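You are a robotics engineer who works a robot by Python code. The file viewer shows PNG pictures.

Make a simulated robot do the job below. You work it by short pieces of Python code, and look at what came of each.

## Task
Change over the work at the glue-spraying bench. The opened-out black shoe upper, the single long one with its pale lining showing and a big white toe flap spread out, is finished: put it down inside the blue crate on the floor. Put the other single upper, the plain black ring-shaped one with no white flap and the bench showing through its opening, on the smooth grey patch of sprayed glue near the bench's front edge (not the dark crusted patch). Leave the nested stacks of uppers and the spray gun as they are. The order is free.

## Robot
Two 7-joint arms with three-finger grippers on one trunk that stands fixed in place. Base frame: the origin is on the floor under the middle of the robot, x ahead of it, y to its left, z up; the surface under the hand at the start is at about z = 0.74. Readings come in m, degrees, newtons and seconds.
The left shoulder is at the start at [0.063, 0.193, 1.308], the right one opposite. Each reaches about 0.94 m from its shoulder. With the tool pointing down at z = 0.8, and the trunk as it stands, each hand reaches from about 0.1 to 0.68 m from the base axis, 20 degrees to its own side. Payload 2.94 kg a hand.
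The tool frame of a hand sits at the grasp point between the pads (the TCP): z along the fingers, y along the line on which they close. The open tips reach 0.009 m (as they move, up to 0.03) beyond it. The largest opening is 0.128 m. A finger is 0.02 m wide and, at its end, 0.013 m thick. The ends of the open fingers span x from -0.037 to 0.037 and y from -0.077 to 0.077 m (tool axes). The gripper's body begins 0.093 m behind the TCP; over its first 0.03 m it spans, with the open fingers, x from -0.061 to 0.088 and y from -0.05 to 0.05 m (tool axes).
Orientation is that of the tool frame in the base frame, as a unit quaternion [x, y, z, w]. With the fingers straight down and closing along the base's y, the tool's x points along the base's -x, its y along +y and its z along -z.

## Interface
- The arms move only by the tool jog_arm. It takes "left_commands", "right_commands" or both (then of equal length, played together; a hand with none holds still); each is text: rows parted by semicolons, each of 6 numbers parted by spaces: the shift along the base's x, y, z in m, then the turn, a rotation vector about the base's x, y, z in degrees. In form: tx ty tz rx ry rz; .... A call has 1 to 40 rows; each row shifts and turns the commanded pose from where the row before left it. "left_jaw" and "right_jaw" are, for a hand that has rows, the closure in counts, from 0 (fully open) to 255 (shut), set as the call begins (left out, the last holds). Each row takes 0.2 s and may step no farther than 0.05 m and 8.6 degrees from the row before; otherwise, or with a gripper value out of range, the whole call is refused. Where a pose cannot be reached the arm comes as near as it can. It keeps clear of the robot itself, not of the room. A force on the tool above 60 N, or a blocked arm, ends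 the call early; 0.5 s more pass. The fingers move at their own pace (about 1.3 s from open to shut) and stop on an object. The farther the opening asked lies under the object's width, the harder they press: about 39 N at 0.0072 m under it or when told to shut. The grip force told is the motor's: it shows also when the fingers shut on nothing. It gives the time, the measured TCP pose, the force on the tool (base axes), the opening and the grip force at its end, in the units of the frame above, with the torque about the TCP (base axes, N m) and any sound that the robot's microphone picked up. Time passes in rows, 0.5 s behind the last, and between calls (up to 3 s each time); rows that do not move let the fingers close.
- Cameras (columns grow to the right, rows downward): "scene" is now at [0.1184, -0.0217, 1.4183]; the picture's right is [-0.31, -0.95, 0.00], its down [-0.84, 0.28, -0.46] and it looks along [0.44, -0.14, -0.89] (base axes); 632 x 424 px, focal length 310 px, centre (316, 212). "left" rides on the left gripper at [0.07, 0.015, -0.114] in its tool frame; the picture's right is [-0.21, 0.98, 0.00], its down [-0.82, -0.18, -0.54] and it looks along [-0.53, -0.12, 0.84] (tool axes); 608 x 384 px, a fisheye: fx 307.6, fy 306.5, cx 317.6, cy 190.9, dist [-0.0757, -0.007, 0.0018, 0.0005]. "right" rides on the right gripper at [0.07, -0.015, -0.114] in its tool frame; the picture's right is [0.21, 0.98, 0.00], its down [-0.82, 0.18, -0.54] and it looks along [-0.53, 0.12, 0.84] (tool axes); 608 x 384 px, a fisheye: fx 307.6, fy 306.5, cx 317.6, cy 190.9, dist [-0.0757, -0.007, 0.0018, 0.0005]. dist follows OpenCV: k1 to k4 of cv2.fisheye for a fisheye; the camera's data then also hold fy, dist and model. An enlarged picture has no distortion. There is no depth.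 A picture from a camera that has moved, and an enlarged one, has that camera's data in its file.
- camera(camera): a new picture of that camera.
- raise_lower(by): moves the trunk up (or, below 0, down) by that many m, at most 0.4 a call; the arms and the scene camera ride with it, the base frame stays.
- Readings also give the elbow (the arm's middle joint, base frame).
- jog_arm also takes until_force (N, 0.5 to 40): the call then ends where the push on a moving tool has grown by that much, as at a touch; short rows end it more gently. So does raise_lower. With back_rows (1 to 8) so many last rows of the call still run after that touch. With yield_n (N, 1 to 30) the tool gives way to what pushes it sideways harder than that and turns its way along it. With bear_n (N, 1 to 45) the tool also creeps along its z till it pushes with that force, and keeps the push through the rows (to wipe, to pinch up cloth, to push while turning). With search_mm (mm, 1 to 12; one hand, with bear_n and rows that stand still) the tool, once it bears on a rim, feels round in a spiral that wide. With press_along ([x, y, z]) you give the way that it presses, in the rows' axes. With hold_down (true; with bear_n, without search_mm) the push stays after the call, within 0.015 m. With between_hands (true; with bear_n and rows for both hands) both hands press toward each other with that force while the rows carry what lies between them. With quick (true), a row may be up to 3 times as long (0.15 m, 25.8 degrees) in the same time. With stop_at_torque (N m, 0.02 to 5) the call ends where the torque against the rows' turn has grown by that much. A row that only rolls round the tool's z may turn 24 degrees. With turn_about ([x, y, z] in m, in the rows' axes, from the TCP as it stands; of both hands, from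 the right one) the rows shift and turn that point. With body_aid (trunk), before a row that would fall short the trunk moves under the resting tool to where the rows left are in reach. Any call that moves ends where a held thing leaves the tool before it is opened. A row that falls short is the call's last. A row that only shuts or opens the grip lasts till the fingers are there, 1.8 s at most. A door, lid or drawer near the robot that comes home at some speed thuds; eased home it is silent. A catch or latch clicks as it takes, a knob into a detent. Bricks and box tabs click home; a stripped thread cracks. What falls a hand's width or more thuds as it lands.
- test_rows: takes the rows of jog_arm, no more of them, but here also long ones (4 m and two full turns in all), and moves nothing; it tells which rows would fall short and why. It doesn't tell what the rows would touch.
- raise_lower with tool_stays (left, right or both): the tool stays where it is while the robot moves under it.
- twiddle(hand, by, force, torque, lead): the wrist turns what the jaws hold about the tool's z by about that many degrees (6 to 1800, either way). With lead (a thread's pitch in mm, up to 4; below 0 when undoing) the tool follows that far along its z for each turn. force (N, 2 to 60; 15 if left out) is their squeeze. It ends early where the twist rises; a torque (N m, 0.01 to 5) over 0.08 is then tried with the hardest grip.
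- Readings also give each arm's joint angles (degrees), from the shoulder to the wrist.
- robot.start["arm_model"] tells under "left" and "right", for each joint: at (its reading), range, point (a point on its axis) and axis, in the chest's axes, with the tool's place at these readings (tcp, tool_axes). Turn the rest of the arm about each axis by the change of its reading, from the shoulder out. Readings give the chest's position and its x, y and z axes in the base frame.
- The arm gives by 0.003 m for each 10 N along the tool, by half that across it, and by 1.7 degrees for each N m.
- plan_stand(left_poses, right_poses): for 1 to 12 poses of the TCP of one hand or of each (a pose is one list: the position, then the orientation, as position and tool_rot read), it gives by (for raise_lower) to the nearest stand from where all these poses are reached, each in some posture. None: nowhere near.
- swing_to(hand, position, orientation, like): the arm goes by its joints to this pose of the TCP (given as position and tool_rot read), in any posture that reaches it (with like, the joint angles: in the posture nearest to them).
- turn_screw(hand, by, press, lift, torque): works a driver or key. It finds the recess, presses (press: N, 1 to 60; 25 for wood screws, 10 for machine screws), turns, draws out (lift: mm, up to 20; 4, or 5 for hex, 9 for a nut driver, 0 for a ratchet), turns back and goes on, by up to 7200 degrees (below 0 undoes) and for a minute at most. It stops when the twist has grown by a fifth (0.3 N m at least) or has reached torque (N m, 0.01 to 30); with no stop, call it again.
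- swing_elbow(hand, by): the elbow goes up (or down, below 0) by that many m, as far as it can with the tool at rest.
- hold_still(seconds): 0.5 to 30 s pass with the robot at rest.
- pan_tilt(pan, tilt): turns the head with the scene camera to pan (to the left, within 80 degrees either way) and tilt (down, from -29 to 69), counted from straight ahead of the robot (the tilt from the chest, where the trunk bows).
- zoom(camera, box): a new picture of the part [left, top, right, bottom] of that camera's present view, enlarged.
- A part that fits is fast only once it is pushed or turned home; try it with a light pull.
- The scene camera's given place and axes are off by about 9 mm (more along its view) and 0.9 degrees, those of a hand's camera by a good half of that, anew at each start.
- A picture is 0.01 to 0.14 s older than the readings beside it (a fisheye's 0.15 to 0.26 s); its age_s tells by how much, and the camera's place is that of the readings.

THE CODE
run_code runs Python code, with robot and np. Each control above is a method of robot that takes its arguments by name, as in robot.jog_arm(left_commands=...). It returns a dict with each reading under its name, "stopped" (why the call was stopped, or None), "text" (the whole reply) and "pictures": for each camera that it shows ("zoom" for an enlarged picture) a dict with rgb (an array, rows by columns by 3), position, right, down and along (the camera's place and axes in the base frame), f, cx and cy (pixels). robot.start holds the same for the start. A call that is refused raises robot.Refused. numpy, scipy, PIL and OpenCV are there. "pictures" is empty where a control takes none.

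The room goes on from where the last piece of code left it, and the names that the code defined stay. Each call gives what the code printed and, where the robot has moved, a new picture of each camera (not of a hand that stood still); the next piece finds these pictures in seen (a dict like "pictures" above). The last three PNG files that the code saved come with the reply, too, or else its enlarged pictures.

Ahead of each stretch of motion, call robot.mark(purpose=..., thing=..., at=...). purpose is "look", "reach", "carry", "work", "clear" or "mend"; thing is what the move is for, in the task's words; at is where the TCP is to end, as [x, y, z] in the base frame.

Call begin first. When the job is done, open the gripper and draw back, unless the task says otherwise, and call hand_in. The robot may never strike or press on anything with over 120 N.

Request:
begin()

```text
The code runs in /workdir/runs/start0.
clock: 0.0
left_position: [0.5231, -0.0586, 0.9525]
left_tool_rot: [0.001, 1.0, 0.001, 0.0]
left_contact_force: [0.3, -0.6, -0.2]
left_moment: [-0.01, 0.0, -0.06]
left_opening: 0.1281
left_gripper_force: 0.0
left_joint angles: [84.5, 31.5, -68.3, 90.9, -106.7, 89.5, -104.9]
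left_elbow: [0.4077, 0.2597, 1.2051]
right_position: [0.3966, -0.5003, 1.0118]
right_tool_rot: [-0.001, 1.0, 0.0, -0.001]
right_contact_force: [-0.4, -0.3, -0.1]
right_moment: [0.01, 0.01, 0.01]
right_opening: 0.1278
right_gripper_force: 0.0
right_joint angles: [-6.8, 101.8, 5.7, 105.6, 96.9, -70.1, 15.3]
right_elbow: [0.0803, -0.5552, 1.3583]
trunk travel left (down, up): [-0.504, 0.043]
chest position: [0.017, -0.0001, 1.3027]
chest axes: [[0.9594, 0.0002, -0.2821], [-0.0002, 1.0, 0.0], [0.2821, 0.0001, 0.9594]]
head pan, tilt: [-18.3, 62.6]
at 0 s; pictures: scene, right, left
```

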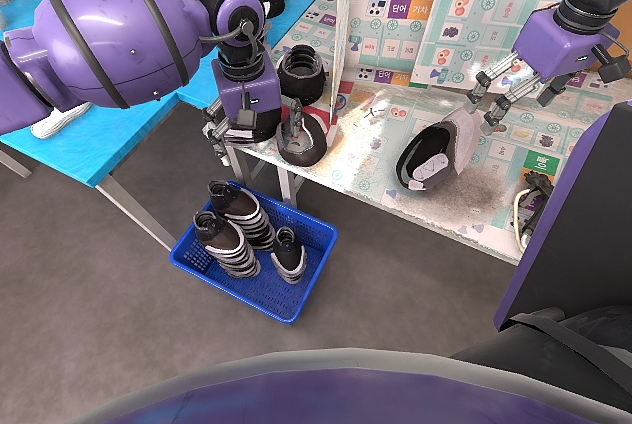

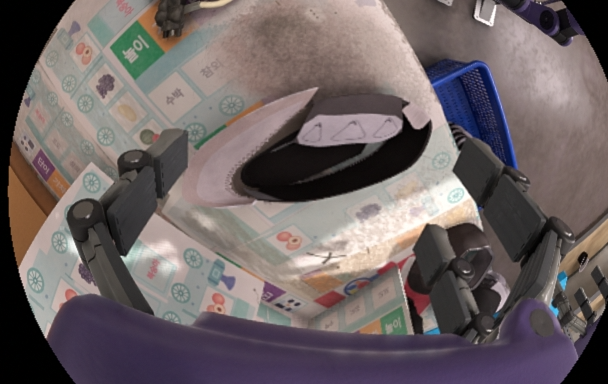

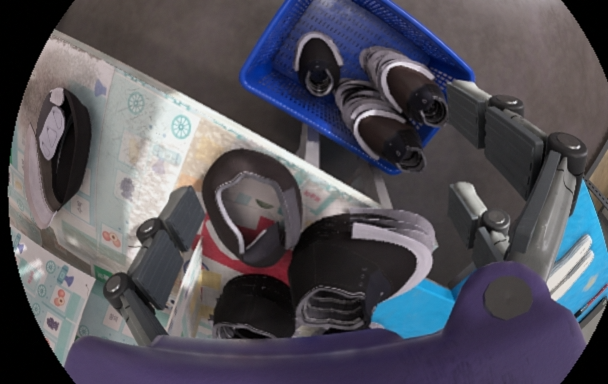

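```python
from PIL import Image
print(robot.start.keys())
for k,v in robot.start['pictures'].items():
    print(k,{a:(b if a!='rgb' else b.shape) for a,b in v.items()})
print(robot.start['arm_model'])
r=robot.zoom(camera='scene',box=[370,80,570,260])
Image.fromarray(r['pictures']['zoom']['rgb']).save('a.png')
print({a:(b if a!='rgb' else b.shape) for a,b in r['pictures']['zoom'].items()})
r=robot.zoom(camera='scene',box=[200,30,400,200])
Image.fromarray(r['pictures']['zoom']['rgb']).save('b.png')
r=robot.zoom(camera='scene',box=[150,160,360,340])
Image.fromarray(r['pictures']['zoom']['rgb']).save('c.png')
```

```text
dict_keys(['stopped', 'text', 'clock', 'left_position', 'left_tool_rot', 'left_contact_force', 'left_moment', 'left_opening', 'left_gripper_force', 'left_joint angles', 'left_elbow', 'right_position', 'right_tool_rot', 'right_contact_force', 'right_moment', 'right_opening', 'right_gripper_force', 'right_joint angles', 'right_elbow', 'trunk travel left (down, up)', 'chest position', 'chest axes', 'head pan, tilt', 'pictures', 'arm_model'])
scene {'position': array([ 0.1184, -0.0217,  1.4183]), 'right': array([-0.3139, -0.9494,  0.    ]), 'down': array([-0.8432,  0.2788, -0.4596]), 'along': array([ 0.4364, -0.1443, -0.8881]), 'f': 309.9, 'cx': 316.0, 'cy': 212.0, 'age_s': 0.019, 'rgb': (424, 632, 3)}
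right {'position': array([ 0.3268, -0.5166,  1.1253]), 'right': array([-0.2146,  0.9767, -0.0011]), 'down': array([0.8209, 0.1809, 0.5416]), 'along': array([ 0.5292,  0.1154, -0.8407]), 'f': 307.6, 'cx': 317.6, 'cy': 190.9, 'fy': 306.5, 'dist': array([-0.0757, -0.007 ,  0.0018,  0.0005]), 'model': 'fisheye', 'age_s': 0.216, 'rgb': (384, 608, 3)}
left {'position': array([ 0.4522, -0.0429,  1.0672]), 'right': array([ 2.141e-01,  9.768e-01, -9.000e-04]), 'down': array([ 0.8222, -0.1798,  0.54  ]), 'along': array([ 0.5273, -0.1163, -0.8417]), 'f': 307.6, 'cx': 317.6, 'cy': 190.9, 'fy': 306.5, 'dist': array([-0.0757, -0.007 ,  0.0018,  0.0005]), 'model': 'fisheye', 'age_s': 0.198, 'rgb': (384, 608, 3)}
{'left': {'at': [84.48, 31.5, -68.33, 90.89, -106.72, 89.49, -104.89], 'range': [[-66.0, 170.0], [-23.0, 147.0], [-147.0, 147.0], [2.0, 144.0], [-164.0, 164.0], [-115.0, 115.0], [-172.0, 172.0]], 'point': [[0.02, 0.1256, 0.0], [0.0415, 0.1928, 0.0186], [0.1468, 0.2216, 0.0169], [0.4008, 0.2587, 0.0148], [0.4579, 0.1626, 0.0212], [0.5148, -0.0582, 0.0358], [0.5303, -0.0582, -0.0169]], 'axis': [[0.0, -0.9553, -0.2955], [0.0963, -0.2942, 0.9509], [-0.9645, -0.2637, 0.0161], [0.0014, -0.0658, -0.9978], [-0.2492, 0.9663, -0.0641], [0.9271, 0.2572, 0.2726], [-0.2821, 0.0, 0.9594]], 'slides': [False, False, False, False, False, False, False], 'tcp': [0.582, -0.0582, -0.1925], 'tool_axes': [[-0.9594, -0.0002, -0.2821], [-0.0002, 1.0, -0.0001], [0.2821, 0.0, -0.9594]]}, 'right': {'at': [-6.82, 101.8, 5.68, 105.64, 96.87, -70.07, 15.33], 'range': [[-66.0, 170.0], [-23.0, 147.0], [-147.0, 147.0], [2.0, 144.0], [-164.0, 164.0], [-115.0, 115.0], [-172.0, 172.0]], 'point': [[0.02, -0.1256, 0.0], [0.0175, -0.1986, 0.0001], [0.0162, -0.3054, 0.0226], [0.0447, -0.5553, 0.0743], [0.1566, -0.558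, 0.0727], [0.3773, -0.501, 0.0564], [0.3928, -0.501, 0.0036]], 'axis': [[0.0, -0.9553, 0.2955], [-0.9929, 0.0351, 0.1134], [-0.0111, -0.9787, 0.2052], [0.0194, 0.2049, 0.9786], [0.9658, 0.2494, -0.0714], [0.2546, -0.9642, 0.0746], [0.282, 0.0002, -0.9594]], 'slides': [False, False, False, False, False, False, False], 'tcp': [0.4444, -0.501, -0.172], 'tool_axes': [[-0.9594, -0.0009, -0.282], [-0.001, 1.0, -0.0001], [0.282, 0.0002, -0.9594]]}}
{'position': array([ 0.1184, -0.0217,  1.4183]), 'right': array([-0.3139, -0.9494,  0.    ]), 'down': array([-0.8432,  0.2788, -0.4596]), 'along': array([ 0.4364, -0.1443, -0.8881]), 'f': 729.9, 'cx': -46.8, 'cy': 310.9, 'age_s': 0.019, 'rgb': (424, 632, 3)}
at 0 s; pictures: a.png, b.png, c.png
```

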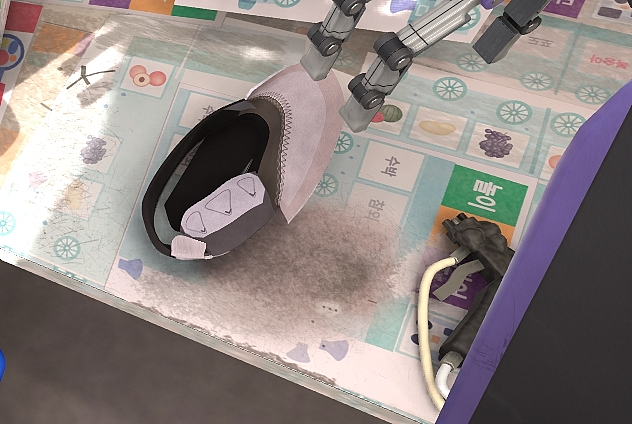

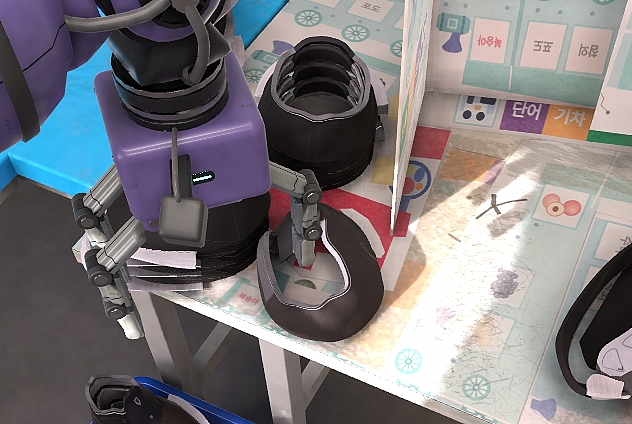

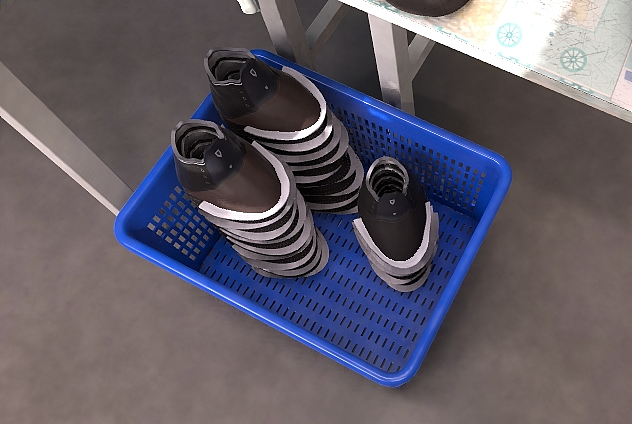

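```python
def Z(cam,box,name):
    r=robot.zoom(camera=cam,box=box)
    p=r['pictures']['zoom']
    Image.fromarray(p['rgb']).save(name)
    return p
zr1=Z('right',[160,0,460,230],'a.png')
zl1=Z('left',[150,110,400,300],'b.png')
zs=Z('scene',[330,40,632,270],'c.png')
```

```text
at 0 s; pictures: a.png, b.png, c.png
```

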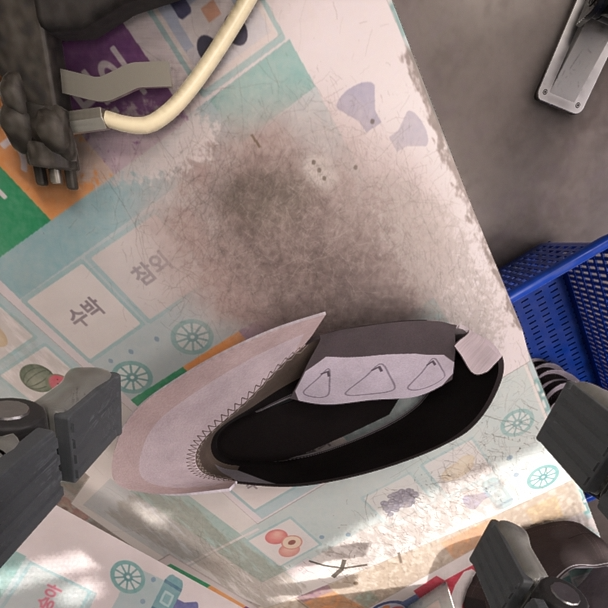

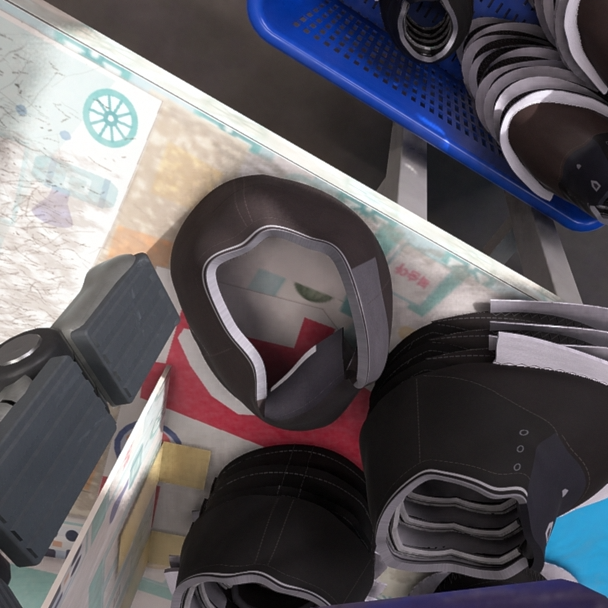

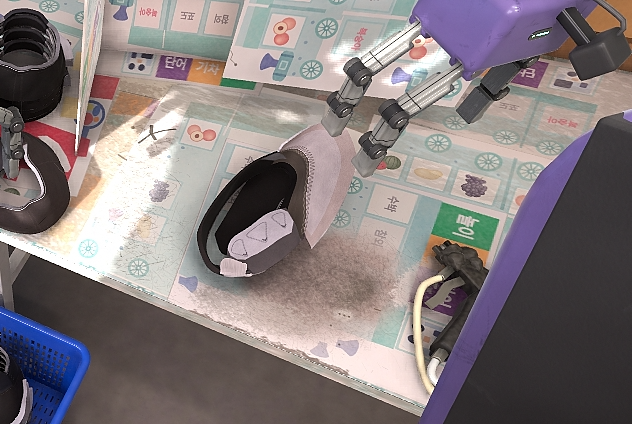

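```python
zr2=Z('right',[20,0,320,200],'a.png')
zr3=Z('right',[130,140,430,340],'b.png')
zl2=Z('left',[0,30,220,290],'c.png')
```

```text
at 0 s; pictures: a.png, b.png, c.png
```

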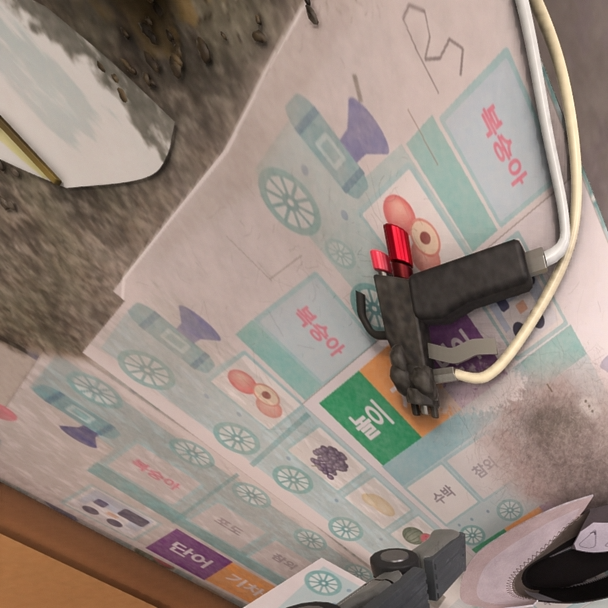

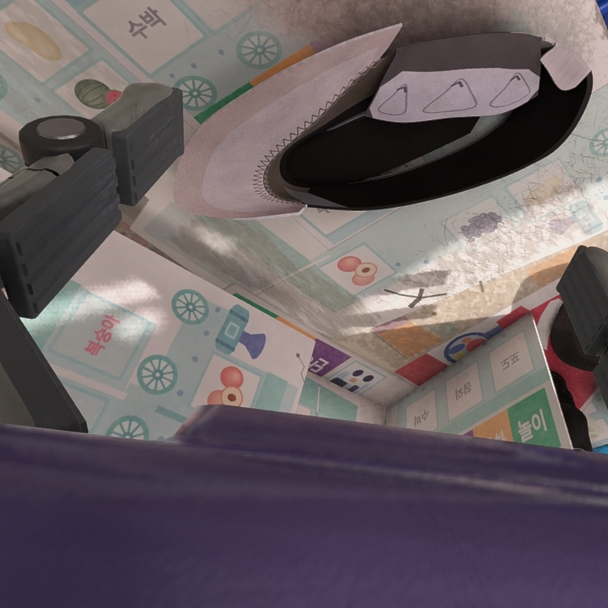

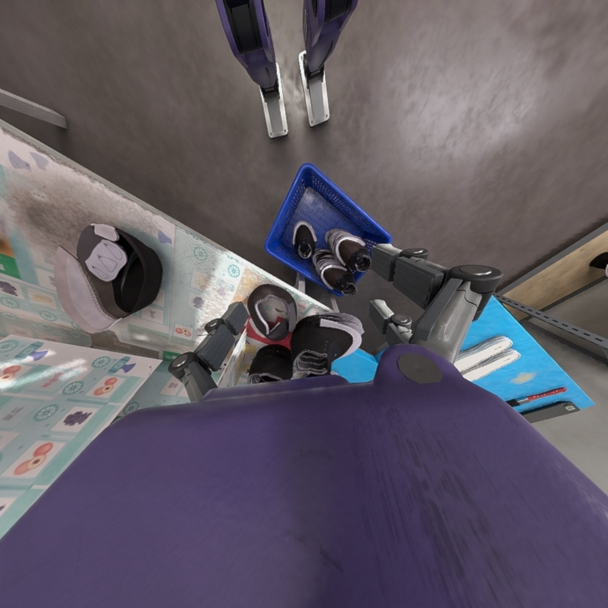

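```python
import cv2
from scipy.spatial.transform import Rotation as Rot
def ray(p,u,v):
    if p.get('model')=='fisheye':
        K=np.array([[p['f'],0,p['cx']],[0,p['fy'],p['cy']],[0,0,1]])
        xy=cv2.fisheye.undistortPoints(np.array([[[u,v]]],float),K,np.array(p['dist'],float))[0,0]
    else:
        xy=((u-p['cx'])/p['f'],(v-p['cy'])/p.get('fy',p['f']))
    d=np.array(p['along'])+xy[0]*np.array(p['right'])+xy[1]*np.array(p['down'])
    return np.array(p['position']),d/np.linalg.norm(d)
def onz(p,u,v,z):
    o,d=ray(p,u,v); return o+d*(z-o[2])/d[2]
def proj(p,X):
    X=np.atleast_2d(X)-np.array(p['position'])
    c=np.stack([X@p['right'],X@p['down'],X@p['along']],1)
    if p.get('model')=='fisheye':
        r=np.hypot(c[:,0],c[:,1]); th=np.arctan2(r,c[:,2]); k=p['dist']
        td=th*(1+k[0]*th**2+k[1]*th**4+k[2]*th**6+k[3]*th**8)
        return np.stack([p['cx']+p['f']*td*c[:,0]/r,p['cy']+p['fy']*td*c[:,1]/r],1)
    return np.stack([p['cx']+p['f']*c[:,0]/c[:,2],p['cy']+p.get('fy',p['f'])*c[:,1]/c[:,2]],1)
def tri(*obs):
    A=np.zeros((3,3));b=np.zeros(3);rs=[]
    for p,u,v in obs:
        o,d=ray(p,u,v);M=np.eye(3)-np.outer(d,d);A+=M;b+=M@o;rs.append((o,M))
    X=np.linalg.solve(A,b)
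    return X.round(4),[round(float(np.linalg.norm(M@(X-o))),4) for o,M in rs]
np.set_printoptions(precision=4,suppress=True)
S0=robot.start['pictures']['scene'];L0=robot.start['pictures']['left'];R0=robot.start['pictures']['right']
for n,p in (('zr1',zr1),('zl1',zl1),('zl2',zl2)):
    print(n,{a:b for a,b in p.items() if a!='rgb'})
zsA=Z('scene',[385,95,495,200],'a.png')
zsB=Z('scene',[260,100,350,175],'b.png')
zrA=Z('right',[180,70,440,220],'c.png')
for n,uv in dict(edge1=(225,142),edge2=(330,183),edge3=(520,262),patch=(468,195),ring=(302,140),fin=(435,155)).items():
    print(n,onz(S0,*uv,0.74))
```

```text
zr1 {'position': array([ 0.3268, -0.5166,  1.1253]), 'right': array([-0.2146,  0.9767, -0.0011]), 'down': array([0.8209, 0.1809, 0.5416]), 'along': array([ 0.5292,  0.1154, -0.8407]), 'f': 443.1, 'cx': 324.6, 'cy': 469.1, 'age_s': 0.216}
zl1 {'position': array([ 0.4522, -0.0429,  1.0672]), 'right': array([ 0.2141,  0.9768, -0.0009]), 'down': array([ 0.8222, -0.1798,  0.54  ]), 'along': array([ 0.5273, -0.1163, -0.8417]), 'f': 631.9, 'cx': 423.1, 'cy': 264.8, 'age_s': 0.198}
zl2 {'position': array([ 0.4522, -0.0429,  1.0672]), 'right': array([ 0.2141,  0.9768, -0.0009]), 'down': array([ 0.8222, -0.1798,  0.54  ]), 'along': array([ 0.5273, -0.1163, -0.8417]), 'f': 141.8, 'cx': 303.8, 'cy': 303.8, 'age_s': 0.198}
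edge1 [0.7403 0.0401 0.74  ]
edge2 [ 0.5206 -0.1929  0.74  ]
edge3 [ 0.1845 -0.5323  0.74  ]
patch [ 0.3768 -0.5132  0.74  ]
ring [ 0.6796 -0.166   0.74  ]
fin [ 0.5159 -0.4945  0.74  ]
at 0 s; pictures: a.png, b.png, c.png
```

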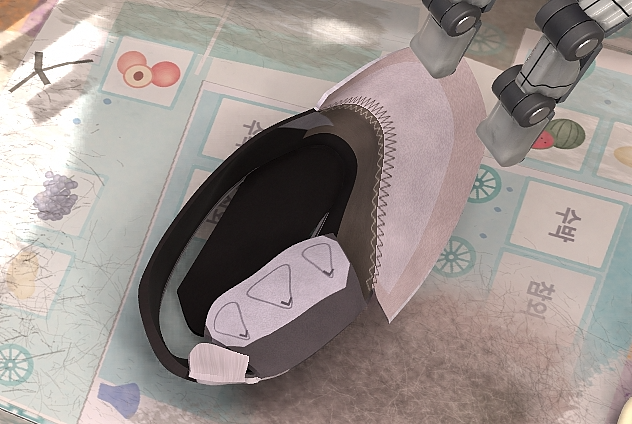

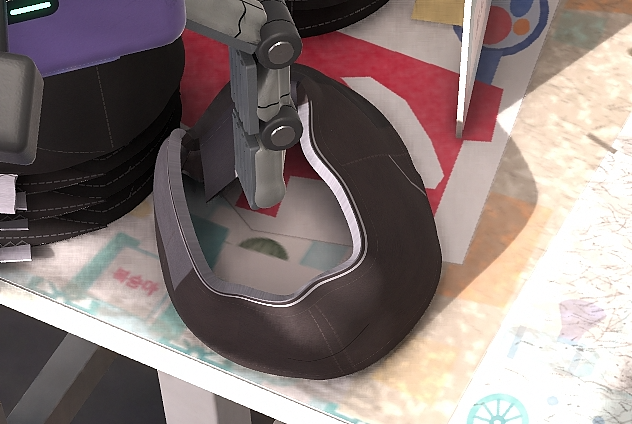

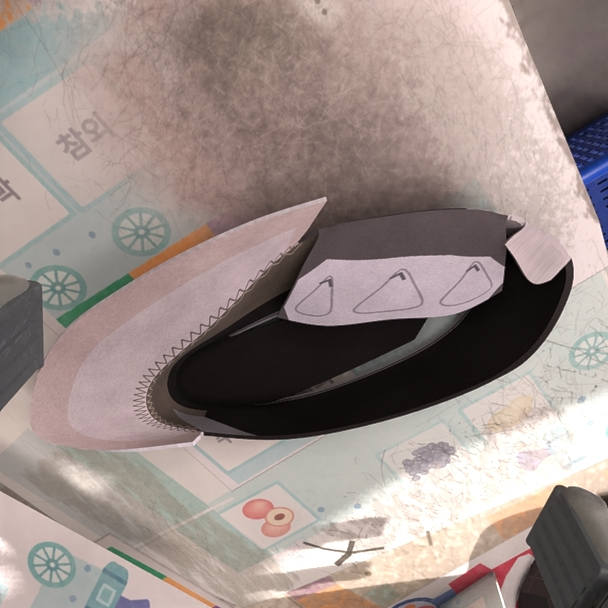

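```python
zlA=Z('left',[20,90,100,230],'a.png')
print({a:b for a,b in zlA.items() if a!='rgb'})
zlB=Z('left',[190,140,320,275],'b.png')
zlC=Z('left',[235,0,480,190],'c.png')
```

```text
{'position': array([ 0.4522, -0.0429,  1.0672]), 'right': array([ 0.2141,  0.9768, -0.0009]), 'down': array([ 0.8222, -0.1798,  0.54  ]), 'along': array([ 0.5273, -0.1163, -0.8417]), 'f': 254.7, 'cx': 546.1, 'cy': 546.1, 'age_s': 0.198}
at 0 s; pictures: a.png, b.png, c.png
```

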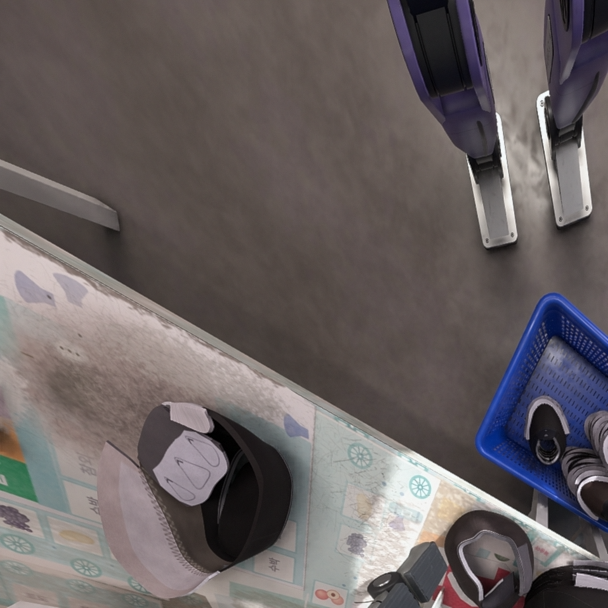

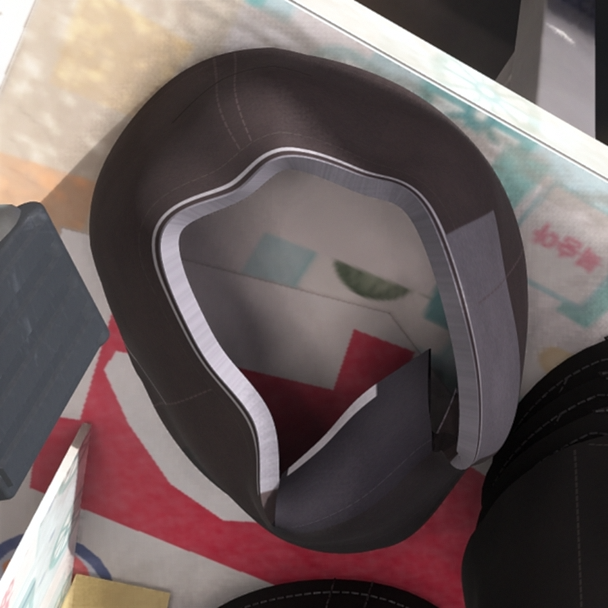

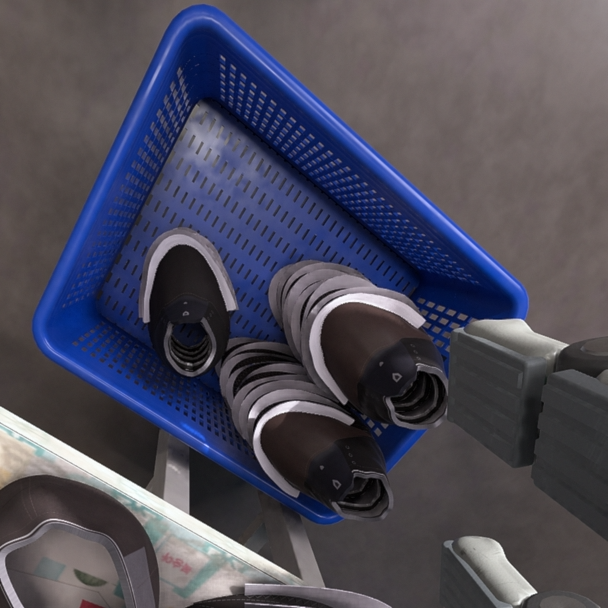

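```python
zsC=Z('scene',[150,160,360,340],'a.png')
print('crate')
print(tri((zsC,402,384),(zlC,196,8)))
print(tri((zsC,508,165),(zlC,36,338)))
print(tri((zsC,117,235),(zlC,526,303)))
print(tri((zsC,258,51),(zlC,325,521)))
print('floor corners')
print(tri((zsC,478,220),(zlC,98,305)))
print('stack tops')
print(tri((zsC,392,201),(zlC,185,313)))
print(tri((zsC,220,154),(zlC,397,378)))
print(tri((zsC,253,73),(zlC,336,484)))
print('bench')
print(tri((zsB,263,248),(zlB,368,281)))
print(tri((zsA,146,76),(zrA,277,520)))
print(tri((zsA,40,73),(zrA,352,548)))
print(tri((zsA,451,269),(zrA,141,231)))
print(tri((zsA,13,366),(zrA,591,353),(zlA,359,456)))
print('finished upper')
print('flap tip near',tri((zsA,389,323),(zrA,327,197),(zlA,107,440)))
print('flap tip far',tri((zsA,318,107),(zrA,201,436),(zlA,218,572)))
print('tri1',tri((zsA,245,336),(zrA,474,267)))
print('tri2',tri((zsA,289,305),(zrA,402,272)))
print('tri3',tri((zsA,331,275),(zrA,330,278)))
print('tongue corner',tri((zsA,335,236),(zrA,282,316)))
print('heel tab',tri((zsA,218,362),(zrA,540,254),(zlA,191,417)))
```

```text
crate
(array([0.2906, 0.007 , 0.2765]), [0.0045, 0.0045])
(array([ 0.5522, -0.252 ,  0.3419]), [0.0059, 0.0059])
(array([0.677 , 0.4005, 0.2282]), [0.0061, 0.0061])
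(array([0.9751, 0.1005, 0.2184]), [0.008, 0.008])
floor corners
(array([ 0.5621, -0.2103,  0.0883]), [0.0053, 0.0053])
stack tops
(array([ 0.5757, -0.063 ,  0.2758]), [0.0093, 0.0093])
(array([0.6956, 0.1799, 0.3688]), [0.0067, 0.0067])
(array([0.8349, 0.1005, 0.3552]), [0.0098, 0.0098])
bench
(array([ 0.6118, -0.1325,  0.8163]), [0.0019, 0.0019])
(array([ 0.7037, -0.4784,  0.716 ]), [0.0013, 0.0013])
(array([ 0.7299, -0.4037,  0.7132]), [0.0045, 0.0045])
(array([ 0.4779, -0.6132,  0.7025]), [0.0046, 0.0046])
(array([ 0.4821, -0.2851,  0.7352]), [0.0092, 0.0046, 0.0064])
finished upper
flap tip near (array([ 0.4085, -0.4931,  0.7869]), [0.0105, 0.0069, 0.0049])
flap tip far (array([ 0.5794, -0.5421,  0.7829]), [0.0119, 0.0064, 0.007])
tri1 (array([ 0.4329, -0.4043,  0.7781]), [0.0063, 0.0063])
tri2 (array([ 0.4467, -0.4436,  0.7737]), [0.0067, 0.0067])
tri3 (array([ 0.4621, -0.4841,  0.7673]), [0.0069, 0.0069])
tongue corner (array([ 0.4959, -0.5086,  0.7576]), [0.0056, 0.0056])
heel tab (array([ 0.4108, -0.3746,  0.7975]), [0.0094, 0.0064, 0.0045])
at 0 s; pictures: a.png
```

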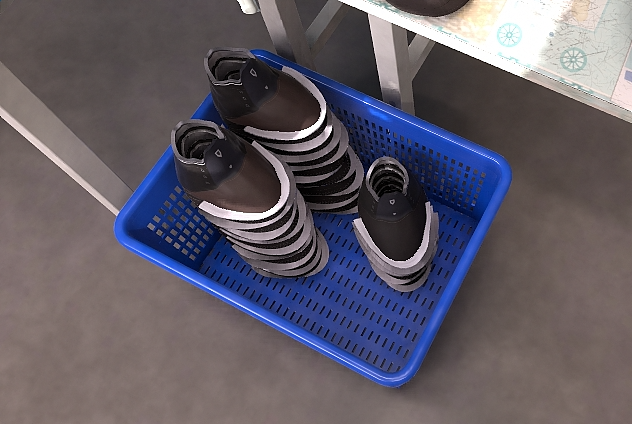

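```python
def ortho(p,x0,x1,y0,y1,z,res=0.001):
    xs=np.arange(x1,x0,-res);ys=np.arange(y1,y0,-res)
    X,Y=np.meshgrid(xs,ys,indexing='ij')
    P=np.stack([X.ravel(),Y.ravel(),np.full(X.size,z)],1)
    uv=proj(p,P).reshape(X.shape+(2,)).astype(np.float32)
    return cv2.remap(np.ascontiguousarray(p['rgb']),uv[...,0],uv[...,1],cv2.INTER_LINEAR)
def grid(im,x0,x1,y0,y1,res=0.001,st=0.1):
    im=im.copy()
    for x in np.arange(np.ceil(x0/st)*st,x1,st):
        r=int(round((x1-x)/res));cv2.line(im,(0,r),(im.shape[1],r),(255,255,0),1);cv2.putText(im,'%.2f'%x,(2,r-2),0,0.4,(255,0,0),1)
    for y in np.arange(np.ceil(y0/st)*st,y1,st):
        c=int(round((y1-y)/res));cv2.line(im,(c,0),(c,im.shape[0]),(255,255,0),1);cv2.putText(im,'%.2f'%y,(c+2,12),0,0.4,(255,0,0),1)
    return im
B=(0.15,0.95,-0.8,0.1)
for n,p in (('a',zs),('b',zr1),('c',zlA)):
    Image.fromarray(grid(ortho(p,*B,0.74),*B)).save(n+'.png')
```

```text
at 0 s; pictures: a.png, b.png, c.png
```

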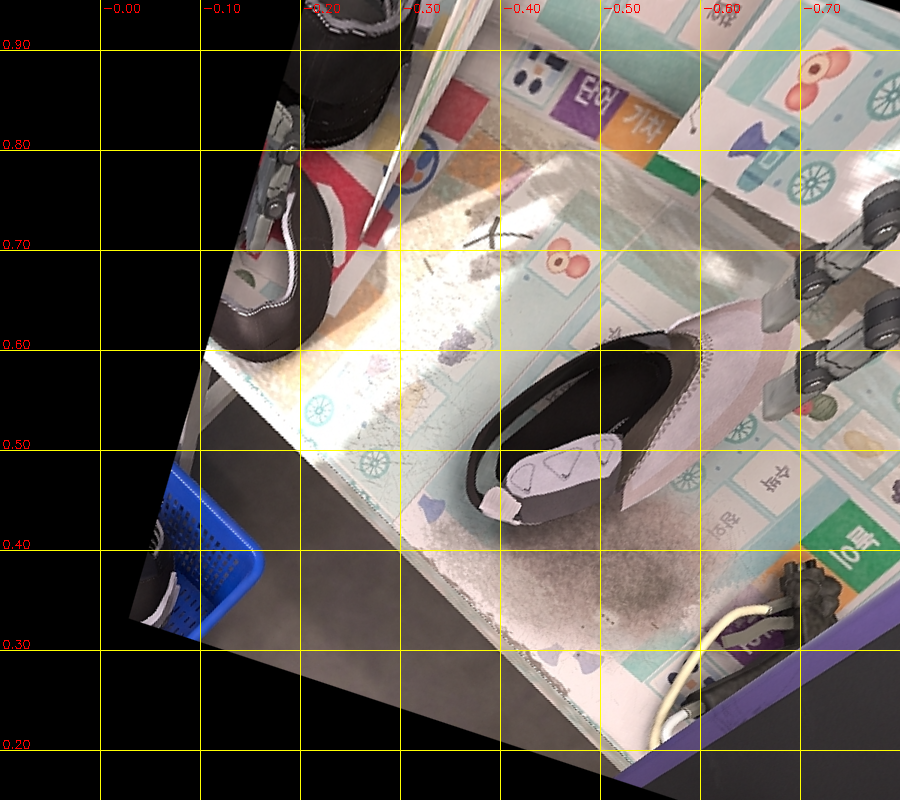

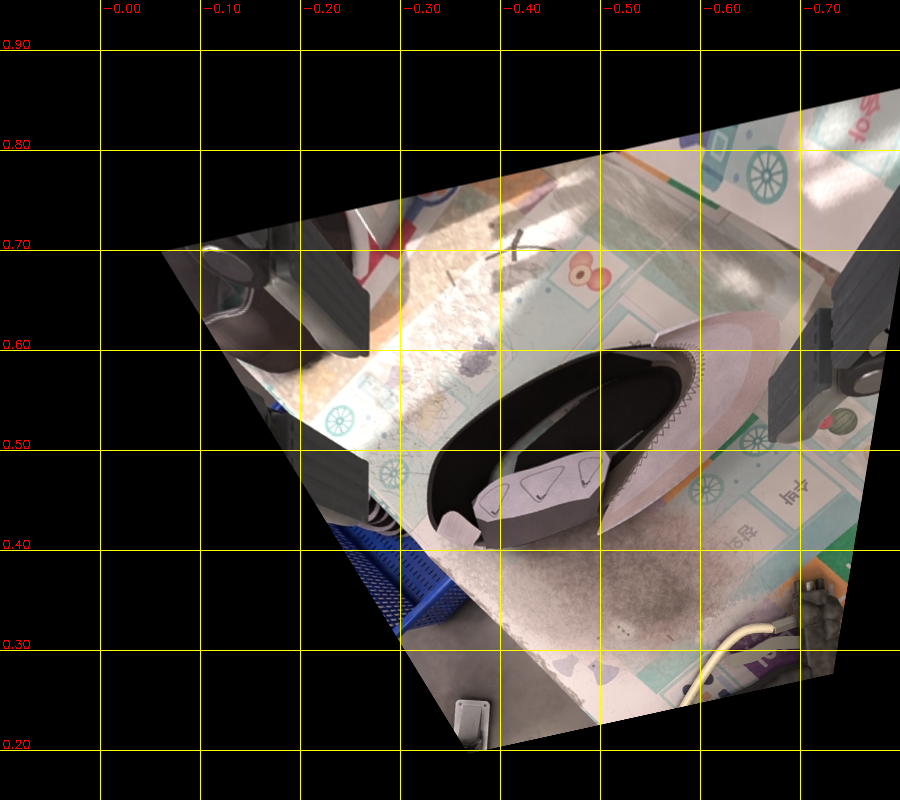

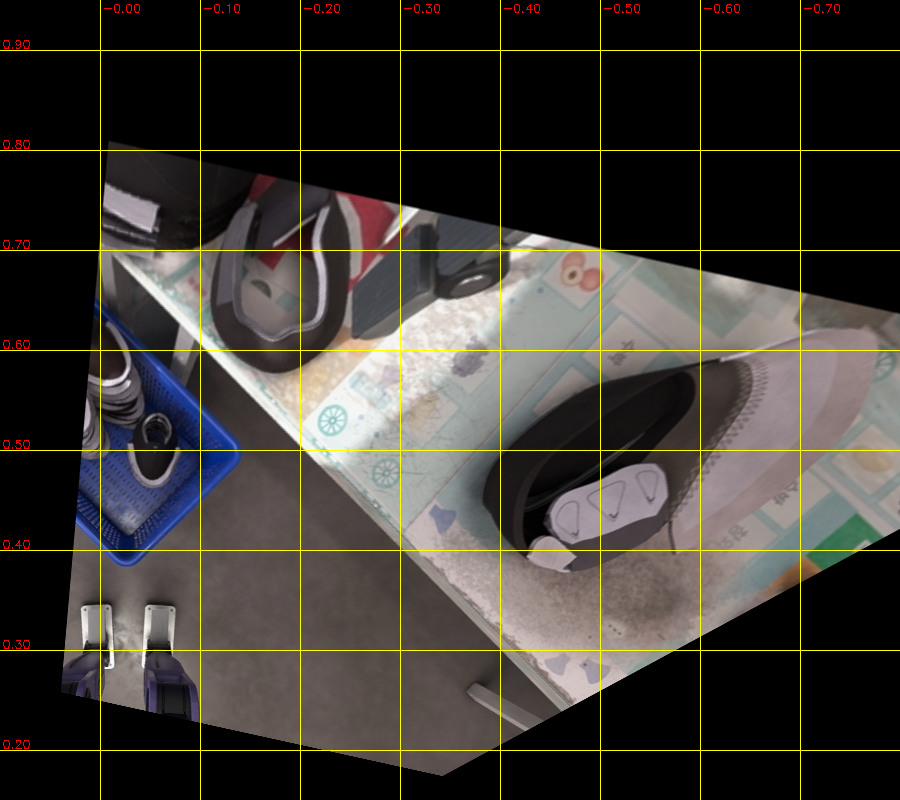

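```python
from scipy.optimize import least_squares
def o2p(p,c,r):
    return tuple(proj(p,[0.95-r*0.001,0.1-c*0.001,0.74])[0])
bench=[((319,410),(339,421),(332,420)),((373,463),(393,473),(386,473)),((558,262),(580,274),(573,274)),((457,345),(478,357),(470,357)),
((608,622),(624,631),(616,631)),((493,233),(514,246),None),((686,477),(707,488),None),((739,429),(757,440),None),((822,407),(843,421),None),((430,507),None,(442,518))]
obs=[]
for b in bench:
    o=[]
    for nm,p,cr in zip('srl',(zs,zr1,zlA),b):
        if cr: o.append((nm,p)+o2p(p,*cr))
    obs.append(('bench',o))
obs.append(('bench',[('s',zsB,263,248),('l',zlB,368,281)]))
rim=[[('s',zsC,402,384),('l',zlC,196,8)],[('s',zsC,508,165),('l',zlC,36,338)],[('s',zsC,117,235),('l',zlC,526,303)],[('s',zsC,258,51),('l',zlC,325,521)]]
for o in rim: obs.append(('rim',o))
for o in ([('s',zsC,392,201),('l',zlC,185,313)],[('s',zsC,220,154),('l',zlC,397,378)],[('s',zsC,253,73),('l',zlC,336,484)],
 [('s',zsA,389,323),('r',zrA,327,197),('l',zlA,107,440)],[('s',zsA,318,107),('r',zrA,201,436),('l',zlA,218,572)],
 [('s',zsA,245,336),('r',zrA,474,267)],[('s',zsA,289,305),('r',zrA,402,272)],[('s',zsA,331,275),('r',zrA,330,278)],[('s',zsA,218,362),('r',zrA,540,254),('l',zlA,191,417)]):
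    obs.append(('free',o))
def corr(p,c):
    # c: 6 numbers in the camera's own axes
    M=np.stack([p['right'],p['down'],p['along']],1)
    q=dict(p);q['position']=np.array(p['position'])+M@c[:3]
    M2=M@Rot.from_rotvec(c[3:]).as_matrix()
    q['right'],q['down'],q['along']=M2.T
    return q
def tri2(o):
    A=np.zeros((3,3));b=np.zeros(3)
    for p,u,v in o:
        oo,d=ray(p,u,v);M=np.eye(3)-np.outer(d,d);A+=M;b+=M@oo
    return np.linalg.solve(A,b)
X0=np.array([tri2([(p,u,v) for n,p,u,v in o]) for k,o in obs])
def res(x):
    C={'s':x[0:6],'r':x[6:12],'l':x[12:18]};hb,hr=x[18:20];X=x[20:].reshape(-1,3)
    r=[]
    for n,s in (('s',1),('r',.55),('l',.55)):
        r+=list(C[n][:3]/(np.array([.005,.005,.008])*s))+list(C[n][3:]/(np.radians(.55)*s))
    r.append((hb-.74)/.005)
    for (k,o),P in zip(obs,X):
        for n,p,u,v in o:
            e=(proj(corr(p,C[n]),P)[0]-(u,v))/p['f']
            r+=list(e/(0.003 if k!='rim' else 0.006))
        if k=='bench': r.append((P[2]-hb)/.001)
        if k=='rim': r.append((P[2]-hr)/.003)
    return np.array(r)
sol=least_squares(res,np.r_[np.zeros(18),.74,.2,X0.ravel()])
x=sol.x;C={'s':x[0:6],'r':x[6:12],'l':x[12:18]}
print(sol.cost,x[18:20]);
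for n in C: print(n,C[n][:3],np.degrees(C[n][3:]))
for (k,o),P in zip(obs,x[20:].reshape(-1,3)): print(k,P)
```

```text
7.747004288567567 [0.7383 0.2676]
s [0.0052 0.0025 0.0005] [0.02   0.7173 0.4959]
r [ 0.0006  0.001  -0.0004] [-0.0526  0.1787  0.1189]
l [ 0.0007  0.0004 -0.    ] [-0.0635 -0.1128 -0.187 ]
bench [ 0.5316 -0.234   0.7383]
bench [ 0.4785 -0.2886  0.7384]
bench [ 0.6794 -0.4774  0.7383]
bench [ 0.5959 -0.3741  0.7381]
bench [ 0.3191 -0.5219  0.7384]
bench [ 0.7078 -0.4109  0.7383]
bench [ 0.4633 -0.605   0.7382]
bench [ 0.5111 -0.6557  0.7384]
bench [ 0.5306 -0.7418  0.7383]
bench [ 0.433  -0.3449  0.7386]
bench [ 0.6651 -0.1625  0.7384]
rim [ 0.2887 -0.0003  0.2675]
rim [ 0.5668 -0.2817  0.2677]
rim [0.6618 0.3711 0.2676]
rim [0.9397 0.0822 0.2676]
free [ 0.5828 -0.0752  0.2386]
free [0.6827 0.1633 0.3941]
free [0.8134 0.0843 0.3863]
free [ 0.4049 -0.4971  0.7889]
free [ 0.5749 -0.5459  0.7859]
free [ 0.4232 -0.4086  0.7927]
free [ 0.4356 -0.4465  0.7898]
free [ 0.4493 -0.4852  0.7855]
free [ 0.4076 -0.3785  0.7993]
at 0 s; pictures: none, as the robot has not moved
```

```python
cs=lambda p:corr(p,C['s']);cr=lambda p:corr(p,C['r']);cl=lambda p:corr(p,C['l'])
B2=(0.2,1.05,-0.4,0.45)
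Image.fromarray(grid(ortho(cs(zsC),*B2,0.01),*B2)).save('a.png')
Image.fromarray(grid(ortho(cl(zlC),*B2,0.01),*B2)).save('b.png')
zrC=Z('right',[410,0,560,180],'c.png')
```

```text
at 0 s; pictures: a.png, b.png, c.png
```

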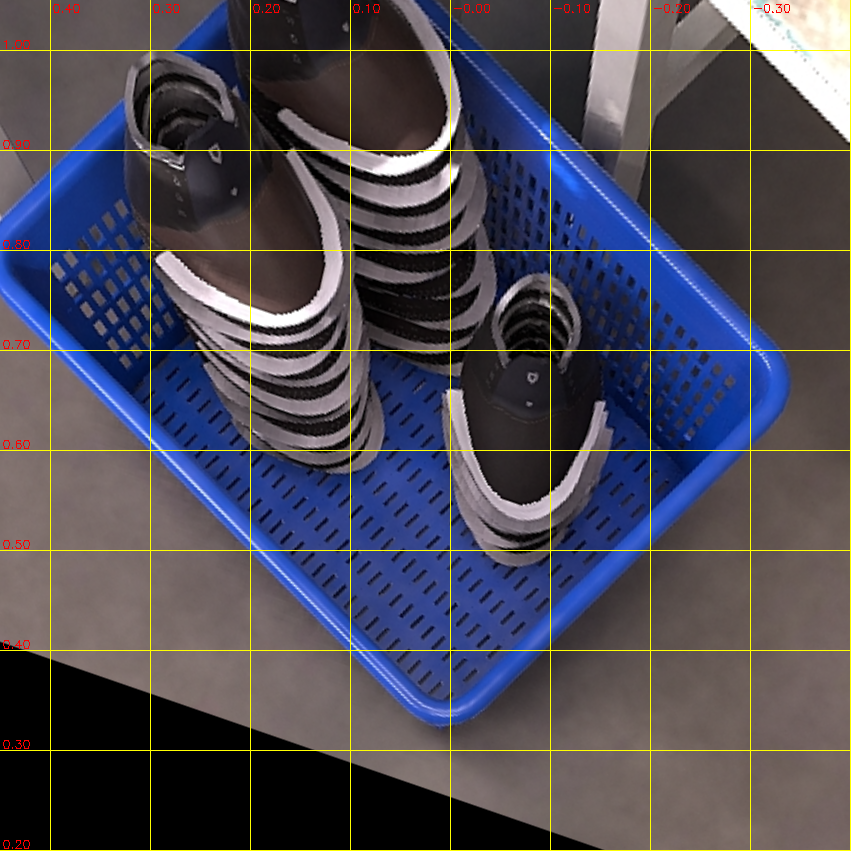

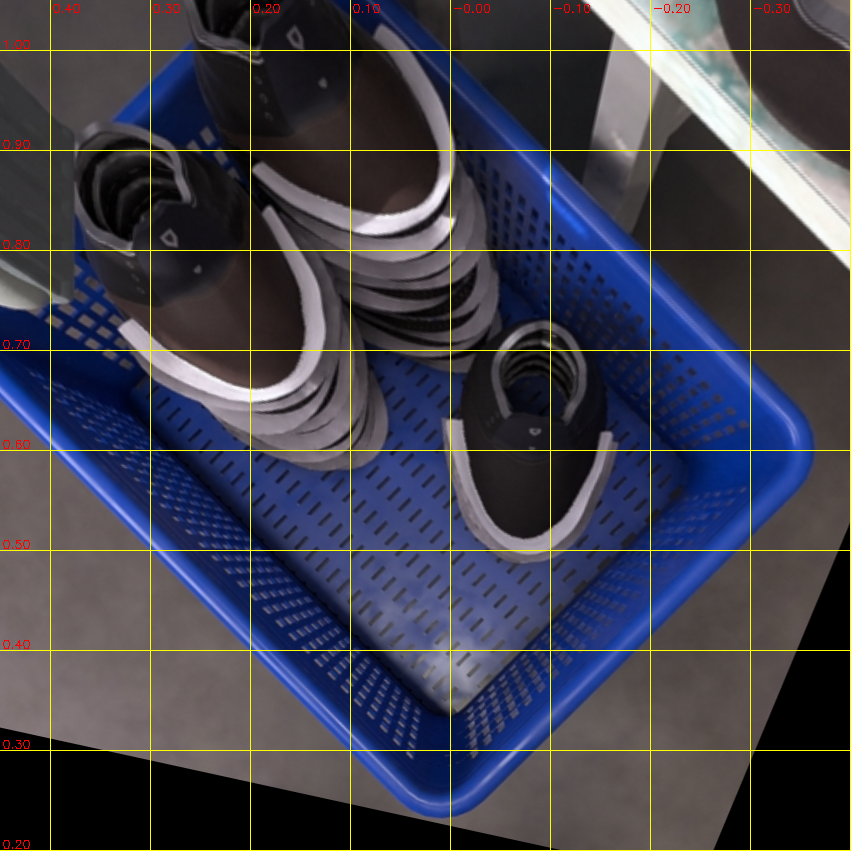

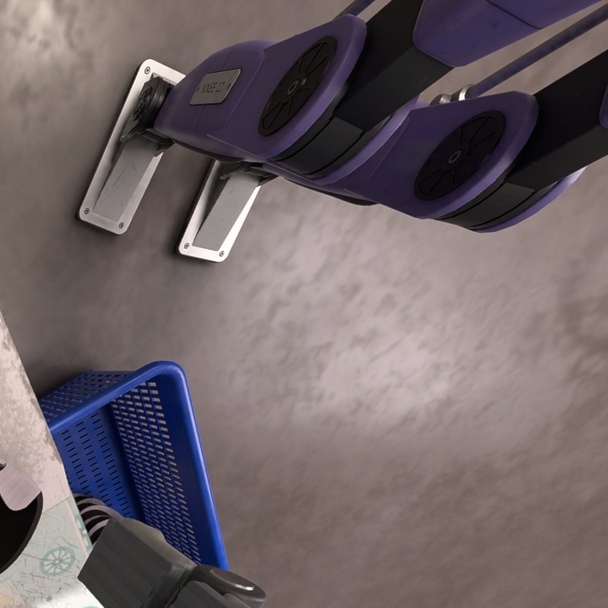

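```python
zlD=Z('left',[30,130,90,190],'a.png')
print({a:b for a,b in zlD.items() if a!='rgb'})
def bright(p,g=0.5,s=1):
    im=(255*(p['rgb']/255.)**g).astype(np.uint8)
    return cv2.resize(im,None,fx=s,fy=s,interpolation=cv2.INTER_CUBIC) if s!=1 else im
Image.fromarray(bright(zlD,0.6,2)).save('a.png')
Image.fromarray(bright(zsA,0.55,2)).save('b.png')
Image.fromarray(bright(zrA,0.55,2)).save('c.png')
```

```text
{'position': array([ 0.4522, -0.0429,  1.0672]), 'right': array([ 0.2141,  0.9768, -0.0009]), 'down': array([ 0.8222, -0.1798,  0.54  ]), 'along': array([ 0.5273, -0.1163, -0.8417]), 'f': 848.0, 'cx': 1442.0, 'cy': 458.6, 'age_s': 0.198}
at 0 s; pictures: a.png, b.png, c.png
```

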